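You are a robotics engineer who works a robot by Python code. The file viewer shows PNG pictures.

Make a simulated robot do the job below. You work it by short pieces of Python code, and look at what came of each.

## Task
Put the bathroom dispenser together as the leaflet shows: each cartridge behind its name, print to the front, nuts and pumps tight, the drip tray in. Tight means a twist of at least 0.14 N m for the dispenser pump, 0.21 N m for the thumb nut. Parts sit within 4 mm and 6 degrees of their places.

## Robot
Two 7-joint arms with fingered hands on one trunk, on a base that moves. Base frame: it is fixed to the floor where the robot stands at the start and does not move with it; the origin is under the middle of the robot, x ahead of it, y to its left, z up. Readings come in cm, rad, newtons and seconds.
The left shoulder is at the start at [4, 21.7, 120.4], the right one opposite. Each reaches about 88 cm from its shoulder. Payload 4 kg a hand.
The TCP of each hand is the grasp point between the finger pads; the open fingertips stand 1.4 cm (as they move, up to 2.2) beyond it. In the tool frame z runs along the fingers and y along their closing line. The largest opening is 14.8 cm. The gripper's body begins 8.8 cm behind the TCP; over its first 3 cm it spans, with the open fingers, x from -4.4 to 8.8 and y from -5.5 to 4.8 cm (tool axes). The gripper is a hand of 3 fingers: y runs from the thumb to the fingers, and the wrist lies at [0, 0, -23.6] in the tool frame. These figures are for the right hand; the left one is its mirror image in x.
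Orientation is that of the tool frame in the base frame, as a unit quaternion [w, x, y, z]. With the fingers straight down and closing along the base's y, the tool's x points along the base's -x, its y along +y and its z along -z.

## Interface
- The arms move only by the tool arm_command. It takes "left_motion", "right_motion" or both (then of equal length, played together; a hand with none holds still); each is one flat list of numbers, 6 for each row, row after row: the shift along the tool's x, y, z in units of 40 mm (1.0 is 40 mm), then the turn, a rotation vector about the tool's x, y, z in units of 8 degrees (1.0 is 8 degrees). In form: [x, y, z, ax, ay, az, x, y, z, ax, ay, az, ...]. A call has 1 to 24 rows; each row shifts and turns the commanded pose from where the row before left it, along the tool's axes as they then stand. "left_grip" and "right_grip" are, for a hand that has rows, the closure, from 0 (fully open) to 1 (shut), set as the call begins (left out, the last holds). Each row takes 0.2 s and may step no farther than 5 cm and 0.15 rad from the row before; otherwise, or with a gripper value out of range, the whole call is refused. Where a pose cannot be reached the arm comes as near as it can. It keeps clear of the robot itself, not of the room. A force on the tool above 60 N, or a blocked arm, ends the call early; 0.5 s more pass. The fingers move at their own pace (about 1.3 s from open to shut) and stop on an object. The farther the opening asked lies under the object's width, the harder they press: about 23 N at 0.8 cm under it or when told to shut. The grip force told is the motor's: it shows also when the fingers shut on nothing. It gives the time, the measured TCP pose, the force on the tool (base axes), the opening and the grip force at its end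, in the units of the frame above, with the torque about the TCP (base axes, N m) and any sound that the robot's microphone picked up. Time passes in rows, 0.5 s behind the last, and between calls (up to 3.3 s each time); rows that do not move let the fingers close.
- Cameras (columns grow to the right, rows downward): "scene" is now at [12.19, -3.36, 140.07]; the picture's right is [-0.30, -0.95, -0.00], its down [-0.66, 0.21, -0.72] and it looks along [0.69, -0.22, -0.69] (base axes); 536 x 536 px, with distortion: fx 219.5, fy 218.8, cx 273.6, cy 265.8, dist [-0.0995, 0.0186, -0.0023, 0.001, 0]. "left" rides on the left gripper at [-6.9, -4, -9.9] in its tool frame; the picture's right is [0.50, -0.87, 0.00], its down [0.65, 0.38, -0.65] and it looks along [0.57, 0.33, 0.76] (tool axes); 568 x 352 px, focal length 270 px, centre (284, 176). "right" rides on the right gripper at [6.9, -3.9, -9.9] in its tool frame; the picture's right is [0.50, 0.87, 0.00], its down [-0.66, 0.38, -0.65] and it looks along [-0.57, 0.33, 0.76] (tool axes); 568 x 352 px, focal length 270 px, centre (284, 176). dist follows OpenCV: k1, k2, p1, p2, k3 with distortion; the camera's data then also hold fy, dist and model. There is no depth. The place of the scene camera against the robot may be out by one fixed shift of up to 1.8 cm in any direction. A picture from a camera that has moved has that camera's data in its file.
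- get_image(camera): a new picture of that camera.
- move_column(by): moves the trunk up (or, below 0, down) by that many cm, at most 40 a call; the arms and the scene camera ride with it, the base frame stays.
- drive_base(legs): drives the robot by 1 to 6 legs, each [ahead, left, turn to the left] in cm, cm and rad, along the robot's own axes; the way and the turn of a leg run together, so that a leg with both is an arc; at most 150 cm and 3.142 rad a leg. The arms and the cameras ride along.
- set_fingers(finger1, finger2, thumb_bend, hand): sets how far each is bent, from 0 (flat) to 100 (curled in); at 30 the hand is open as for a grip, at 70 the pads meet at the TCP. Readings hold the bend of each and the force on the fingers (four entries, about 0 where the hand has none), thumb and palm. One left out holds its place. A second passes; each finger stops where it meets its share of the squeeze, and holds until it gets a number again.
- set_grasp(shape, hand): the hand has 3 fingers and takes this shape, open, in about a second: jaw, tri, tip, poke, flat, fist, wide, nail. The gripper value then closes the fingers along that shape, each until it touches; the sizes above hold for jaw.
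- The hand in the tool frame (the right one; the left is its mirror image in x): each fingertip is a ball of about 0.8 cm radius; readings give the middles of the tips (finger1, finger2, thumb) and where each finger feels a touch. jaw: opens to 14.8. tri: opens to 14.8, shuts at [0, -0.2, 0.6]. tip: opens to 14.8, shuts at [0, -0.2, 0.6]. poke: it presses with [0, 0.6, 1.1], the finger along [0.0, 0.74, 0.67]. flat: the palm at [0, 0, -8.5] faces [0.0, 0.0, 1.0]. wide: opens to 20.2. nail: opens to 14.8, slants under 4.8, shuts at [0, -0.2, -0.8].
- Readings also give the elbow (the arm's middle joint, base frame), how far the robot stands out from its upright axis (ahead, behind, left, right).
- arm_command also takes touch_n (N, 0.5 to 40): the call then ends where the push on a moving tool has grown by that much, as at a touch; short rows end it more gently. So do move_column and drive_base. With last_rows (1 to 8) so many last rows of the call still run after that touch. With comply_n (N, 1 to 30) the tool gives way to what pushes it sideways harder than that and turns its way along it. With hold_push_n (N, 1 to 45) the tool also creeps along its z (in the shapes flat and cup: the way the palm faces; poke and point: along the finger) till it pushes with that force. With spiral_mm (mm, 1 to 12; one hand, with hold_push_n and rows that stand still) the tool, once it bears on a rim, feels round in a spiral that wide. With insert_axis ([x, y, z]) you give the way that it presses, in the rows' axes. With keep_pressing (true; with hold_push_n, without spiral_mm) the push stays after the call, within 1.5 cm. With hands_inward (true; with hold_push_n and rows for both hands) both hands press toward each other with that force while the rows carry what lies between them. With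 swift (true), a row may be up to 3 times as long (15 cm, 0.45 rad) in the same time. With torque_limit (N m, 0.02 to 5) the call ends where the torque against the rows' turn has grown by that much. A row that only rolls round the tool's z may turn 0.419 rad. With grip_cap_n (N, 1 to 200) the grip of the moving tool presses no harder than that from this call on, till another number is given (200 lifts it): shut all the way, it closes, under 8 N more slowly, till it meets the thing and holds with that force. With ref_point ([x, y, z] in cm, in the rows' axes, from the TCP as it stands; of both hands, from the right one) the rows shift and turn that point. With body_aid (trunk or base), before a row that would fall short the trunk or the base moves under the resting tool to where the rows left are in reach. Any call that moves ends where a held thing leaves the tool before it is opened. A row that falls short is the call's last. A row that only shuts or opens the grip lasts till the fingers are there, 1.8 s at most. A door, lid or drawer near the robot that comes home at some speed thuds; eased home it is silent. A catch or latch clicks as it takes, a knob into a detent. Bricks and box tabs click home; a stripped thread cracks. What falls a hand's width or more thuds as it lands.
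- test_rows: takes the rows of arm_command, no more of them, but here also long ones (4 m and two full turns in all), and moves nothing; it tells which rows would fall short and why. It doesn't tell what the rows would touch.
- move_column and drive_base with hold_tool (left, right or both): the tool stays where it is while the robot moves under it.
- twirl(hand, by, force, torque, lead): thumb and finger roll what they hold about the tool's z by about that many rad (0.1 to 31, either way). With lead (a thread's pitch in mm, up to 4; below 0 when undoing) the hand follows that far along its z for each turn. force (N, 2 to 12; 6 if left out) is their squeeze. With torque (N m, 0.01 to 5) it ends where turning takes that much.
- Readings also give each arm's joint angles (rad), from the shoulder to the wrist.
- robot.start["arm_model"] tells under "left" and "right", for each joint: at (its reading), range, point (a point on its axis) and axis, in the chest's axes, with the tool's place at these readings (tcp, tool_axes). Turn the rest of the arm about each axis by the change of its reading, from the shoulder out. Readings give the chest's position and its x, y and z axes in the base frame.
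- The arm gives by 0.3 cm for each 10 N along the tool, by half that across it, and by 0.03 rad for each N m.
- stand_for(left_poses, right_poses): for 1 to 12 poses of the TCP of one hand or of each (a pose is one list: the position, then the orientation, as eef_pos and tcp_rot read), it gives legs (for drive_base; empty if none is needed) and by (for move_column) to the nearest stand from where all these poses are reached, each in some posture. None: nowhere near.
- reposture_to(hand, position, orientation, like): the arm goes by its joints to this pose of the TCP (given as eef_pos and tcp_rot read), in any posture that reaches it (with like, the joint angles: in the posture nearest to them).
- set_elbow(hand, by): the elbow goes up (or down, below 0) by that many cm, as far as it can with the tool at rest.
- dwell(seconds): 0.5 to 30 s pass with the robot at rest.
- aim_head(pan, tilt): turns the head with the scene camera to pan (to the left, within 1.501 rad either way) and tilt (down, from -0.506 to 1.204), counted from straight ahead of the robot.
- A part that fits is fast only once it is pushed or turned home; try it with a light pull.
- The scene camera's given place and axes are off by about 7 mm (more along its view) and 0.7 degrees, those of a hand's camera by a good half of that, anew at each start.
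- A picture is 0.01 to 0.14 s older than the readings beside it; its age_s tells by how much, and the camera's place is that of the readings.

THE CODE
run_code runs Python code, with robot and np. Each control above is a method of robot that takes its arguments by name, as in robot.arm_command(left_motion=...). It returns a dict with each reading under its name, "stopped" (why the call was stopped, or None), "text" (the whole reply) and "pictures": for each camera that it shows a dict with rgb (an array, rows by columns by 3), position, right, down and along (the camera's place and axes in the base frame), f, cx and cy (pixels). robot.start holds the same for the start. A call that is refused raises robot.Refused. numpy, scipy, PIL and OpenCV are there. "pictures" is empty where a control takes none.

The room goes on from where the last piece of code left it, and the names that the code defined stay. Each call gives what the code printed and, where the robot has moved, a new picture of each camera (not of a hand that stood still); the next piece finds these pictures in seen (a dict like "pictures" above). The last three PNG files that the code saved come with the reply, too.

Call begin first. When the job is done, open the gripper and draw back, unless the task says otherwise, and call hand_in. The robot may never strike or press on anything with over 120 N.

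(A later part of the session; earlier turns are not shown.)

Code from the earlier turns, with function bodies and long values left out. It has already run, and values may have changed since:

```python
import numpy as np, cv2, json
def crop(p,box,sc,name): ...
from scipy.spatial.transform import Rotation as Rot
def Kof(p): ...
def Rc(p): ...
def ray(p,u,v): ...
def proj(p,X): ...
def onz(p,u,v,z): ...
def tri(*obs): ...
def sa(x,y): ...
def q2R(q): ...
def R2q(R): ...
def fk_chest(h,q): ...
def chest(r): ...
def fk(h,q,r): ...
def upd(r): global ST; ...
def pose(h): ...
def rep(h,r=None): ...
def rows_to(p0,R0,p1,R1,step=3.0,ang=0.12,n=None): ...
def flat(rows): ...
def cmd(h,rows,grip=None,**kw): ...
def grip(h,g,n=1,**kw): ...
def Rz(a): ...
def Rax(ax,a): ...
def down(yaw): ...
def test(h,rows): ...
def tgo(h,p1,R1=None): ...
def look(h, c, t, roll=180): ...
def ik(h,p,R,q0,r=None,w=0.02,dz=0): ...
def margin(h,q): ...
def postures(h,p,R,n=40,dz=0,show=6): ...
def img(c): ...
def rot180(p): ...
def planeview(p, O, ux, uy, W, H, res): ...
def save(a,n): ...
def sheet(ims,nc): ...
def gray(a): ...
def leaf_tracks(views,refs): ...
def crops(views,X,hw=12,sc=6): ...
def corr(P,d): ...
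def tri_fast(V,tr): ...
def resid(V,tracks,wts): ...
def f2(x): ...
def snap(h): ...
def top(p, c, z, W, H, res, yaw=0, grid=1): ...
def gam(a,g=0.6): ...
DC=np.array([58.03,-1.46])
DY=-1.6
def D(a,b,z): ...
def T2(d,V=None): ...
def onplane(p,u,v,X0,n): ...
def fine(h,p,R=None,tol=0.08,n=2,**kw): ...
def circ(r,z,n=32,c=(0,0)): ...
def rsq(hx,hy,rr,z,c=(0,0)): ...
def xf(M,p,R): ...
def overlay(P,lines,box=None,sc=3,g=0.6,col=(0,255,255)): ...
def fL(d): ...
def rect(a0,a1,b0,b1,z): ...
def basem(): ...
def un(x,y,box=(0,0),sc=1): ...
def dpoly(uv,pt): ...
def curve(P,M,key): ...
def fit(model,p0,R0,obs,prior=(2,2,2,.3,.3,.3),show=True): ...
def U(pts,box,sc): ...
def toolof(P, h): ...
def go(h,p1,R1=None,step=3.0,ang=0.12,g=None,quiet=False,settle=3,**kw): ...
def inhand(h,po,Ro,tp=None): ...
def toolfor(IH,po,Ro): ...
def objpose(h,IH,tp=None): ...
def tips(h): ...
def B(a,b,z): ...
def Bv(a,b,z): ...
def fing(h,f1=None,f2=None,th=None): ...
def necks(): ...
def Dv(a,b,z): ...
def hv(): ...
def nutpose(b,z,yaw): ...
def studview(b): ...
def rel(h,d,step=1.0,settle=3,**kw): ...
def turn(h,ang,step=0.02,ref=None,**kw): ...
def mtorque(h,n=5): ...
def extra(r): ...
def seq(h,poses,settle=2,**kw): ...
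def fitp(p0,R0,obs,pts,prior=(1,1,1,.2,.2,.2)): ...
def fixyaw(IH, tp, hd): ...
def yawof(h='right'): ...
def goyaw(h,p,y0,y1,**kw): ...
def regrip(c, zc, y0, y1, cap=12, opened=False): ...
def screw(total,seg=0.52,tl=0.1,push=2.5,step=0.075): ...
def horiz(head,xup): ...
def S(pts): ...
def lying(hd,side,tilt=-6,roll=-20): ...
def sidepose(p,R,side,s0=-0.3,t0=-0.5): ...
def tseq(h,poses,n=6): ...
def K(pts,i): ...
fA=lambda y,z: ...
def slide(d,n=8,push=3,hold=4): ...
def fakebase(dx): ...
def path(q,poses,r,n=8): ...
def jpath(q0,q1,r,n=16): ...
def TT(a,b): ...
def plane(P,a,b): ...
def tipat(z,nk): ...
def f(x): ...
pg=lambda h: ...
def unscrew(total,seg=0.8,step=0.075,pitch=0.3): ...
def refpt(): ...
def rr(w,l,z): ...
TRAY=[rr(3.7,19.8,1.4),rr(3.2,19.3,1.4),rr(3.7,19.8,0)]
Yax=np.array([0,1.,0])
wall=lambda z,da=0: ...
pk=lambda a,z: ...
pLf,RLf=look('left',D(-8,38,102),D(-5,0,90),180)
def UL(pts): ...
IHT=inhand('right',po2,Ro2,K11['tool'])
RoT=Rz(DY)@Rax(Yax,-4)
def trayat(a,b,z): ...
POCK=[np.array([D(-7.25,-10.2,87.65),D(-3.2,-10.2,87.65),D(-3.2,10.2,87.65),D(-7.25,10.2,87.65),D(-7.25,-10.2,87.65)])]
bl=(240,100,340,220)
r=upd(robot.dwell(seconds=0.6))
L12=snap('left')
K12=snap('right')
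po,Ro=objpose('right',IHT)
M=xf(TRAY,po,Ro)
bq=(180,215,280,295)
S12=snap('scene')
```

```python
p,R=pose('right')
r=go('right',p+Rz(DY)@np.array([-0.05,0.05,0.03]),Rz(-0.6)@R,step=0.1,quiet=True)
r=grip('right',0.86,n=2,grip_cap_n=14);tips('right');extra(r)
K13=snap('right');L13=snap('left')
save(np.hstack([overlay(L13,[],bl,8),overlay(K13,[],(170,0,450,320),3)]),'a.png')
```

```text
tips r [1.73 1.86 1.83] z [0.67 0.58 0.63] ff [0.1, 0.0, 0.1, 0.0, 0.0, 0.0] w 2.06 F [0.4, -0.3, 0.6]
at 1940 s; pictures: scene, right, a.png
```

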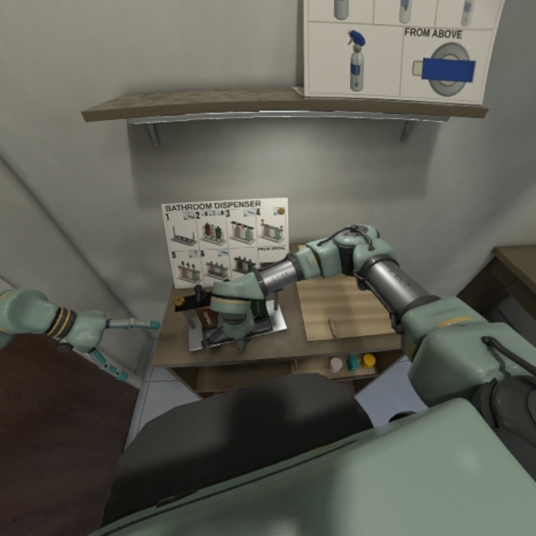

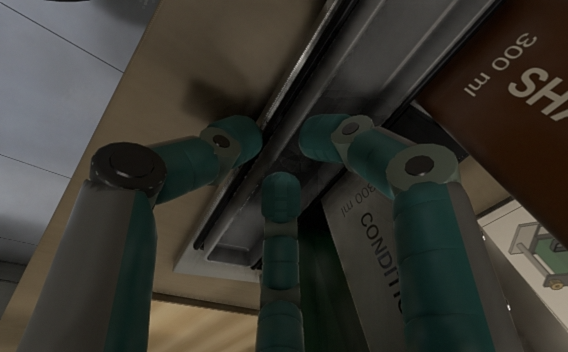

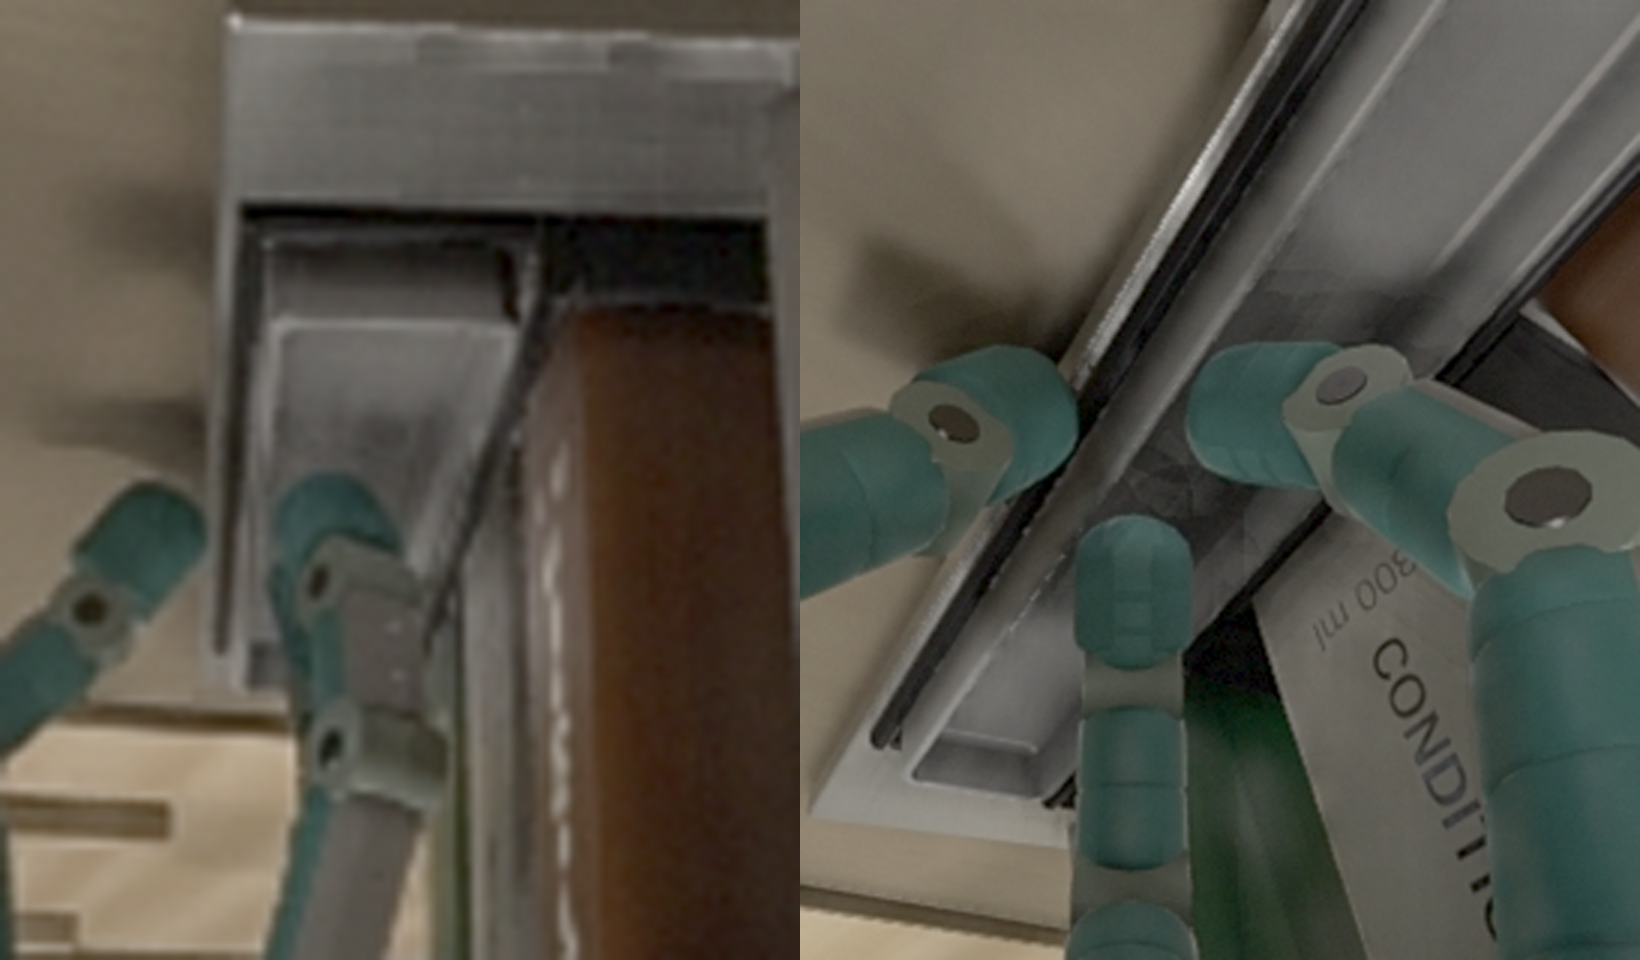

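```python
R=pose('right')[1]
r=rel('right',R@np.array([0,0,-1.6]),step=0.3,touch_n=2.5)
r=rel('right',Rz(DY)@np.array([-5,0,1.5]),step=0.7,touch_n=3)
r=rel('right',Rz(DY)@np.array([-2,0,8]),step=1.5,touch_n=4)
L14=snap('left')
grip('right',0.5)
r=go('right',D(-12,0,108),down(250),quiet=True)
r=goyaw('right',D(-12,0,110),250,-25)
r=go('right',D(-12,-3,104),down(-25));K14=snap('right')
TM=xf(TRAY[:2],D(-5.225,0,87.15),Rz(DY))
save(np.hstack([overlay(L14,TM,bl,8),overlay(L14,[],bl,8)]),'a.png')
save(np.vstack([overlay(K14,TM,(170,40,450,170),6),overlay(K14,[],(170,40,450,170),6)]),'b.png')
```

```text
right at [51.21 -1.57 90.74] moved [-0.13 -0.15  1.61] F [0.2, -0.5, 0.8] T [-0.03, 0.01, -0.02] stop None
right at [46.21 -1.44 92.24] moved [-5.    0.13  1.5 ] F [-0.5, -1.3, 0.7] T [-0.01, -0.02, -0.01] stop None
right at [ 44.1   -1.37 100.3 ] moved [-2.11  0.07  8.06] F [-0.8, 0.0, 0.6] T [-0.02, 0.04, 0.01] stop None
right at [ 45.94  -4.19 104.09] err [-0.01 -0.07  0.09] ang 0.1 F [0.7, 1.2, 0.7] w 7.34 q [1.293, 0.34, -1.279, 2.142, -2.599, 2.388, 2.852] el [47.42, -30.88, 119.78] stop None
at 1963 s; pictures: scene, right, a.png, b.png
```

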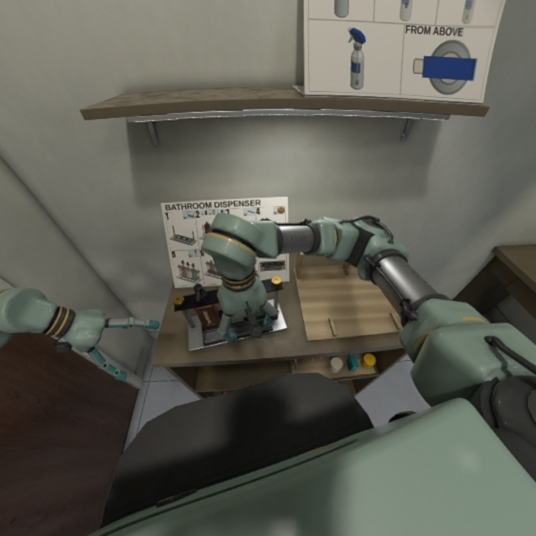

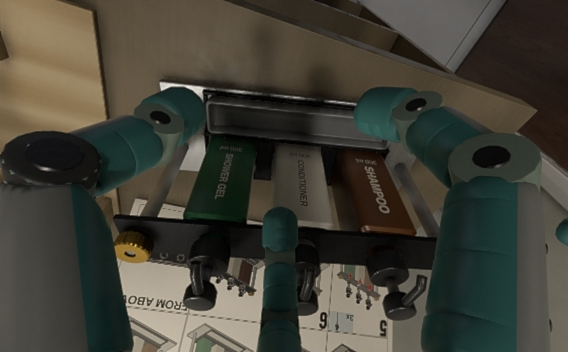

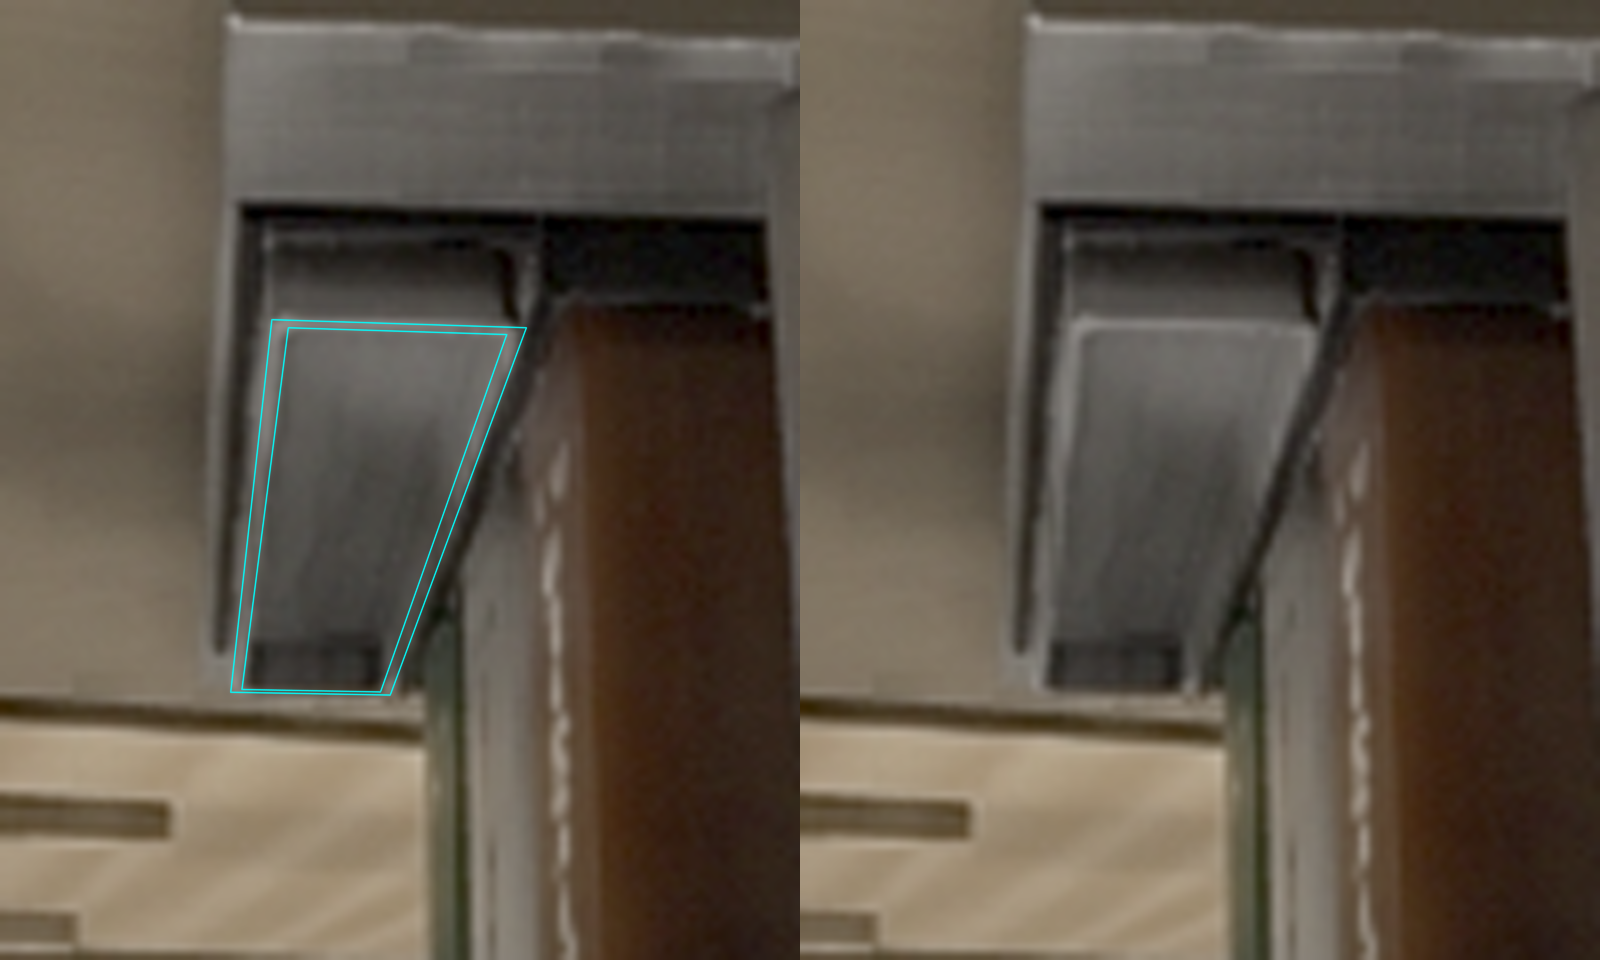

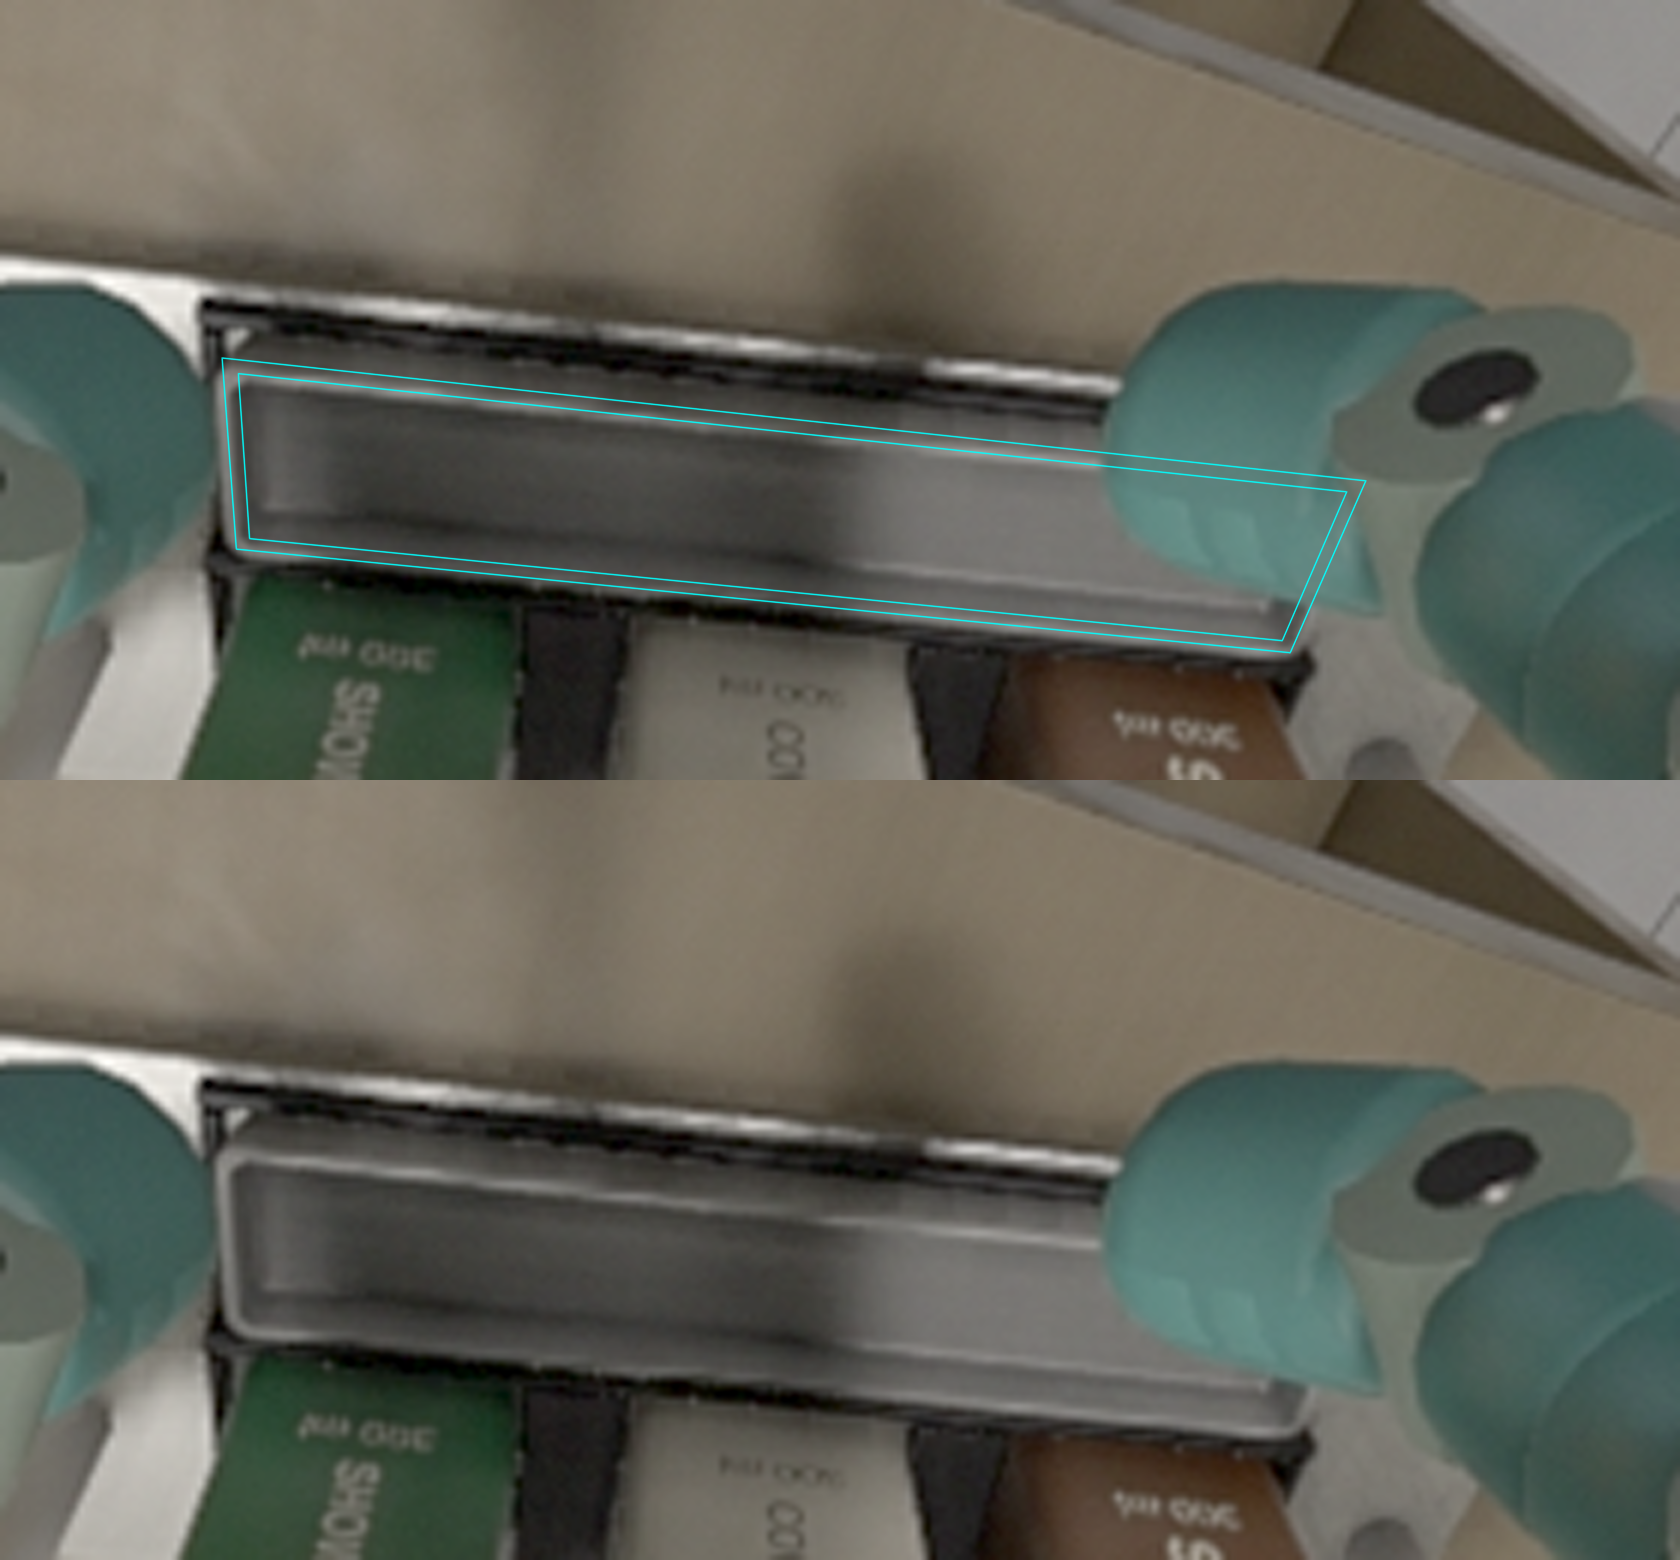

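```python
r=go('right',D(-16,-2,109),down(-25),quiet=True)
grip('right',0.0,grip_cap_n=20)
F1=snap('right')
r=seq('right',[([42,-18,112],down(-10)),([38,-36,112],down(0))],settle=3)
r=go('left',pLf+[-3,5,9],RLf,quiet=True)
pLg,RLg=look('left',D(-26,34,114),D(-2,0,98),180);tgo('left',pLg,RLg)
r=go('left',pLg,RLg)
F2=snap('left');F3=snap('scene')
save(np.vstack([np.rot90(overlay(F1,[],(104,50,464,300),4),2),np.rot90(overlay(F2,[],(104,50,464,280),4),2)]),'a.png')
save(overlay(F3,[],(140,190,440,380),5),'b.png')
```

```text
right at [ 37.61 -35.89 111.95] err [-0.39  0.11 -0.05] ang 0.2 F [-0.9, -0.9, -0.2] T [0.0, -0.05, 0.0] q [1.4, 1.429, -1.084, 2.431, -2.154, 2.251, 1.785] stop None
left hand would fall short: row 10, 11, 12 (row 10: joint 4 at its end (1 is at the shoulder); short by 0.5 cm and 0.017 rad; the last pose is in reach with the trunk moved by -15.0 cm; with body_aid the robot looks for a place from which the rows are in reach)
left fingertips at the last pose, as now bent (base frame): [[31.8, 22.5, 106.4], [43.7, 17.5, 112.2], [43.6, 30.4, 106.5]]
left at [ 41.46  24.97 108.4 ] err [ 2.07  1.3  -0.61] ang 6.0 F [-0.3, 0.0, 0.1] w 14.78 q [1.028, 1.449, -0.962, 2.52, -1.922, 1.37, 1.67] el [19.31, 57.65, 126.55] stop None
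  > left hand out of reach, approached as far as the arm can: row 5 (row 5: joint 4 at its end (1 is at the shoulder); short by 2.4 cm and 0.105 rad)
at 1973 s; pictures: scene, right, left, a.png, b.png
```

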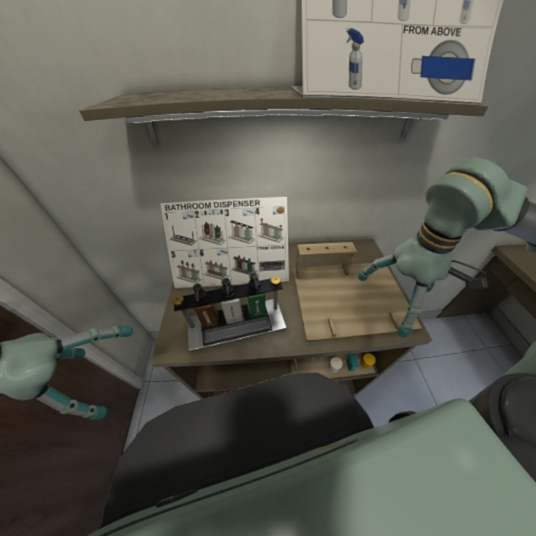

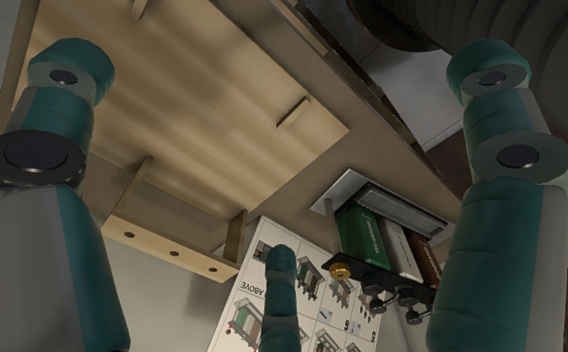

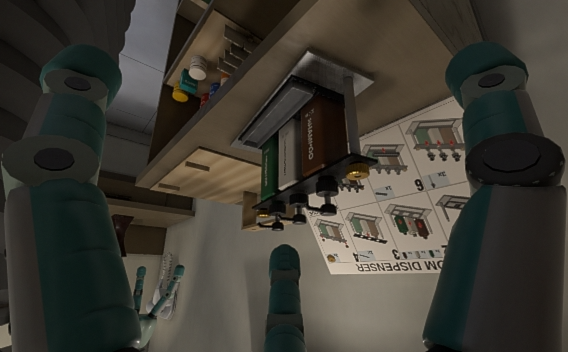

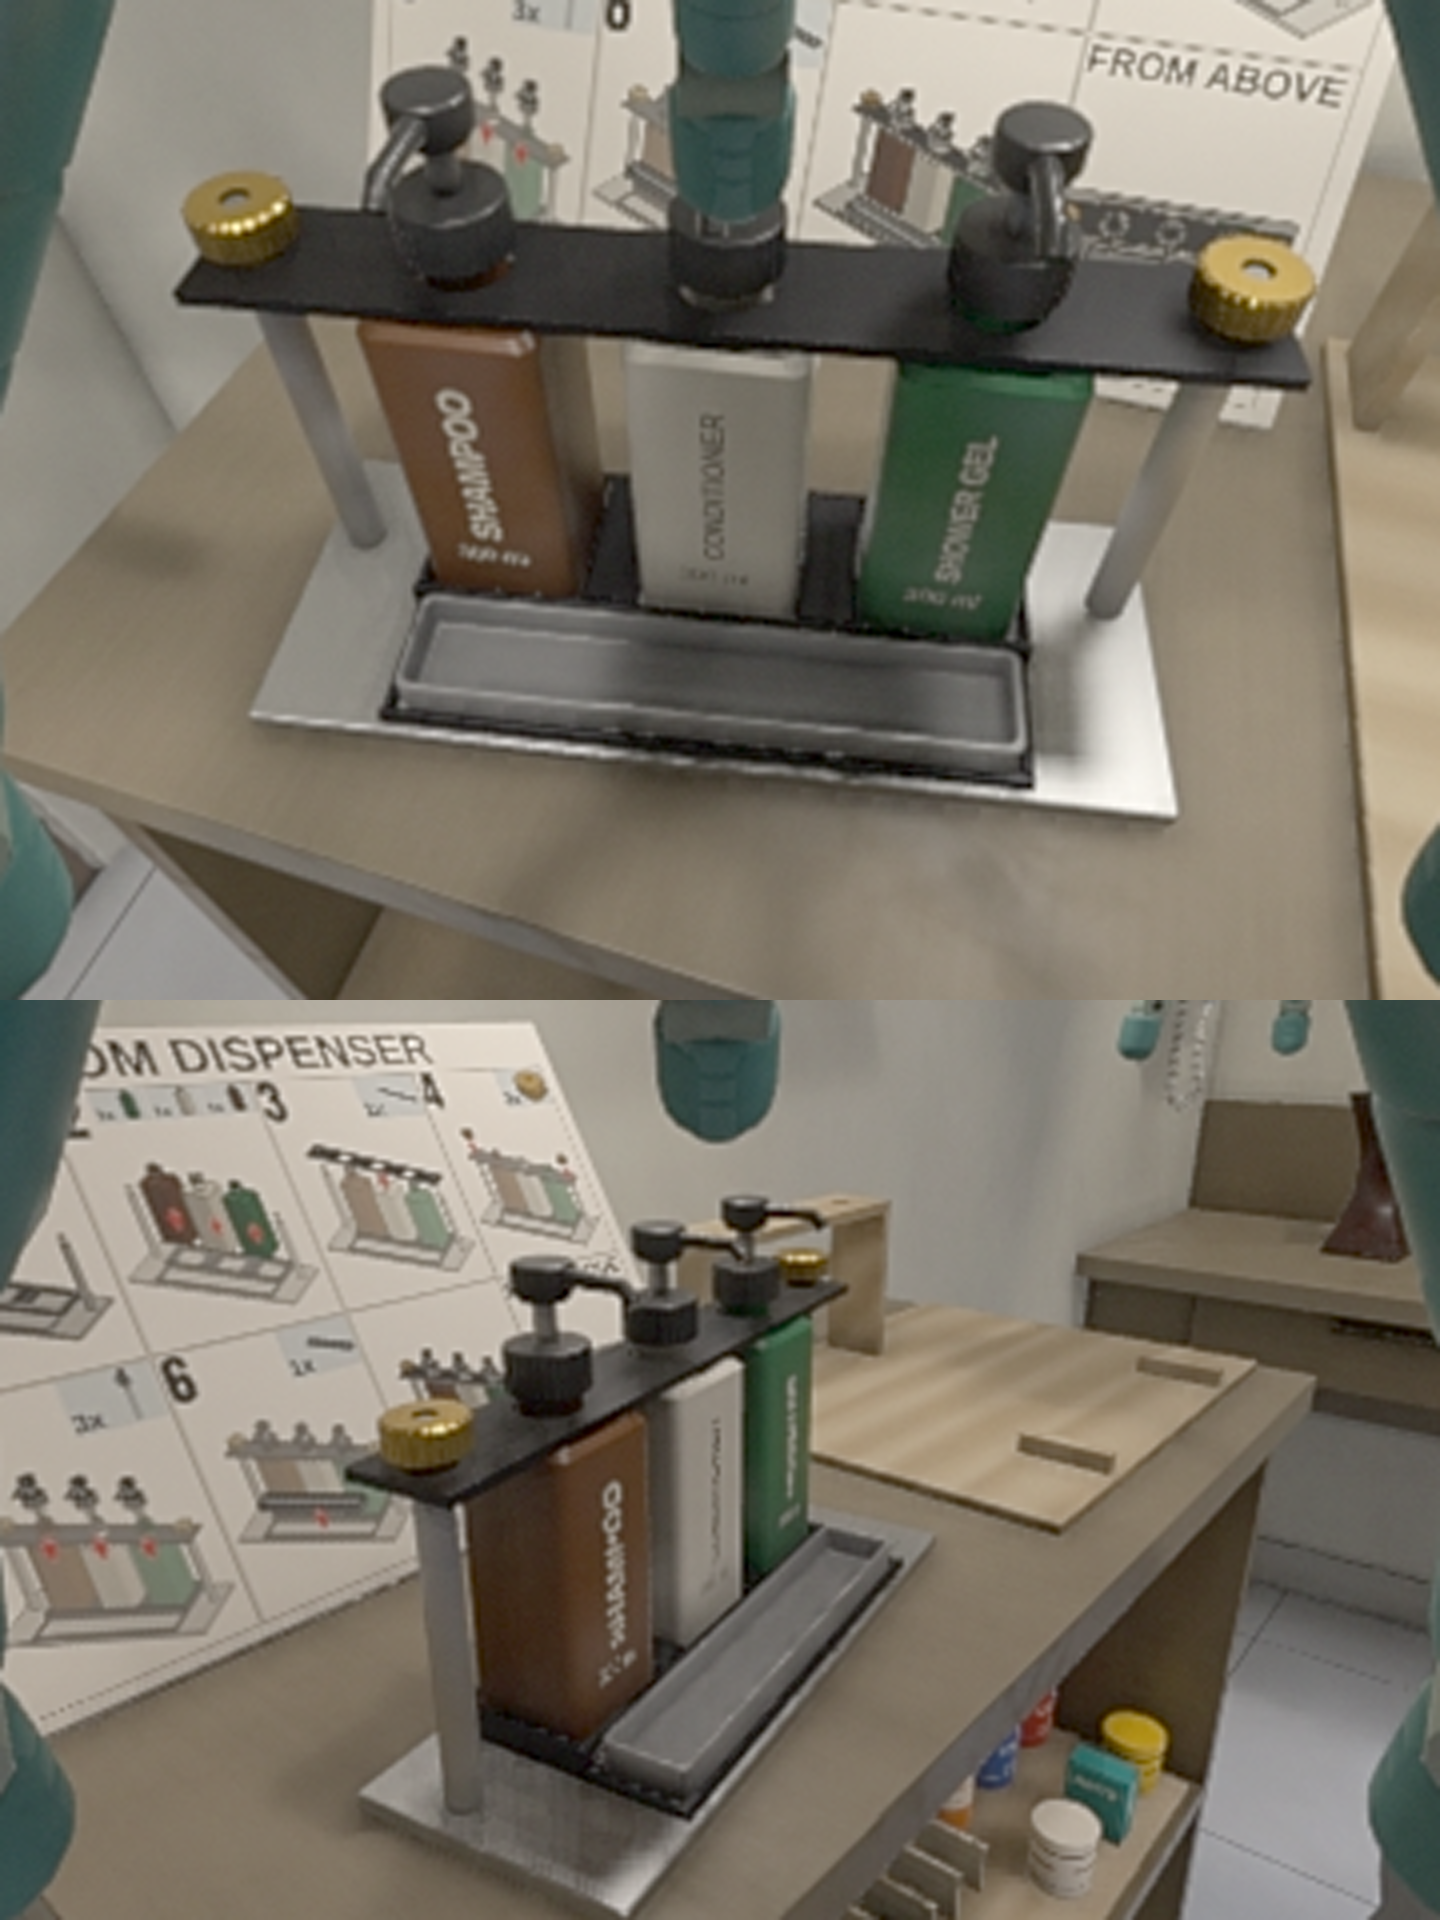

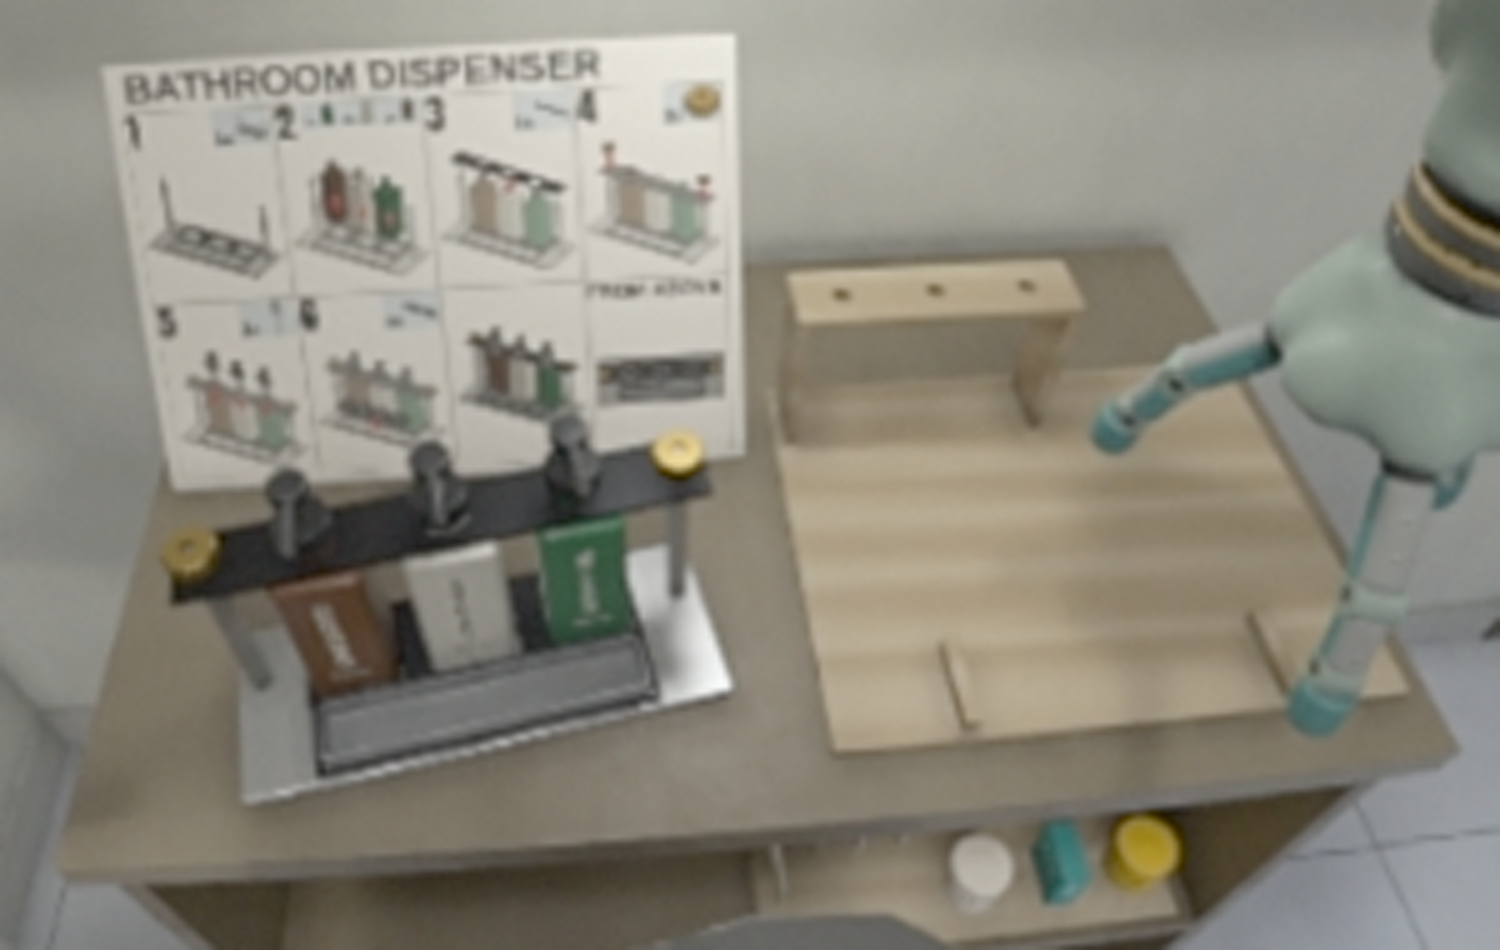

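Request:
hand_in()

```text
Handed in.
```

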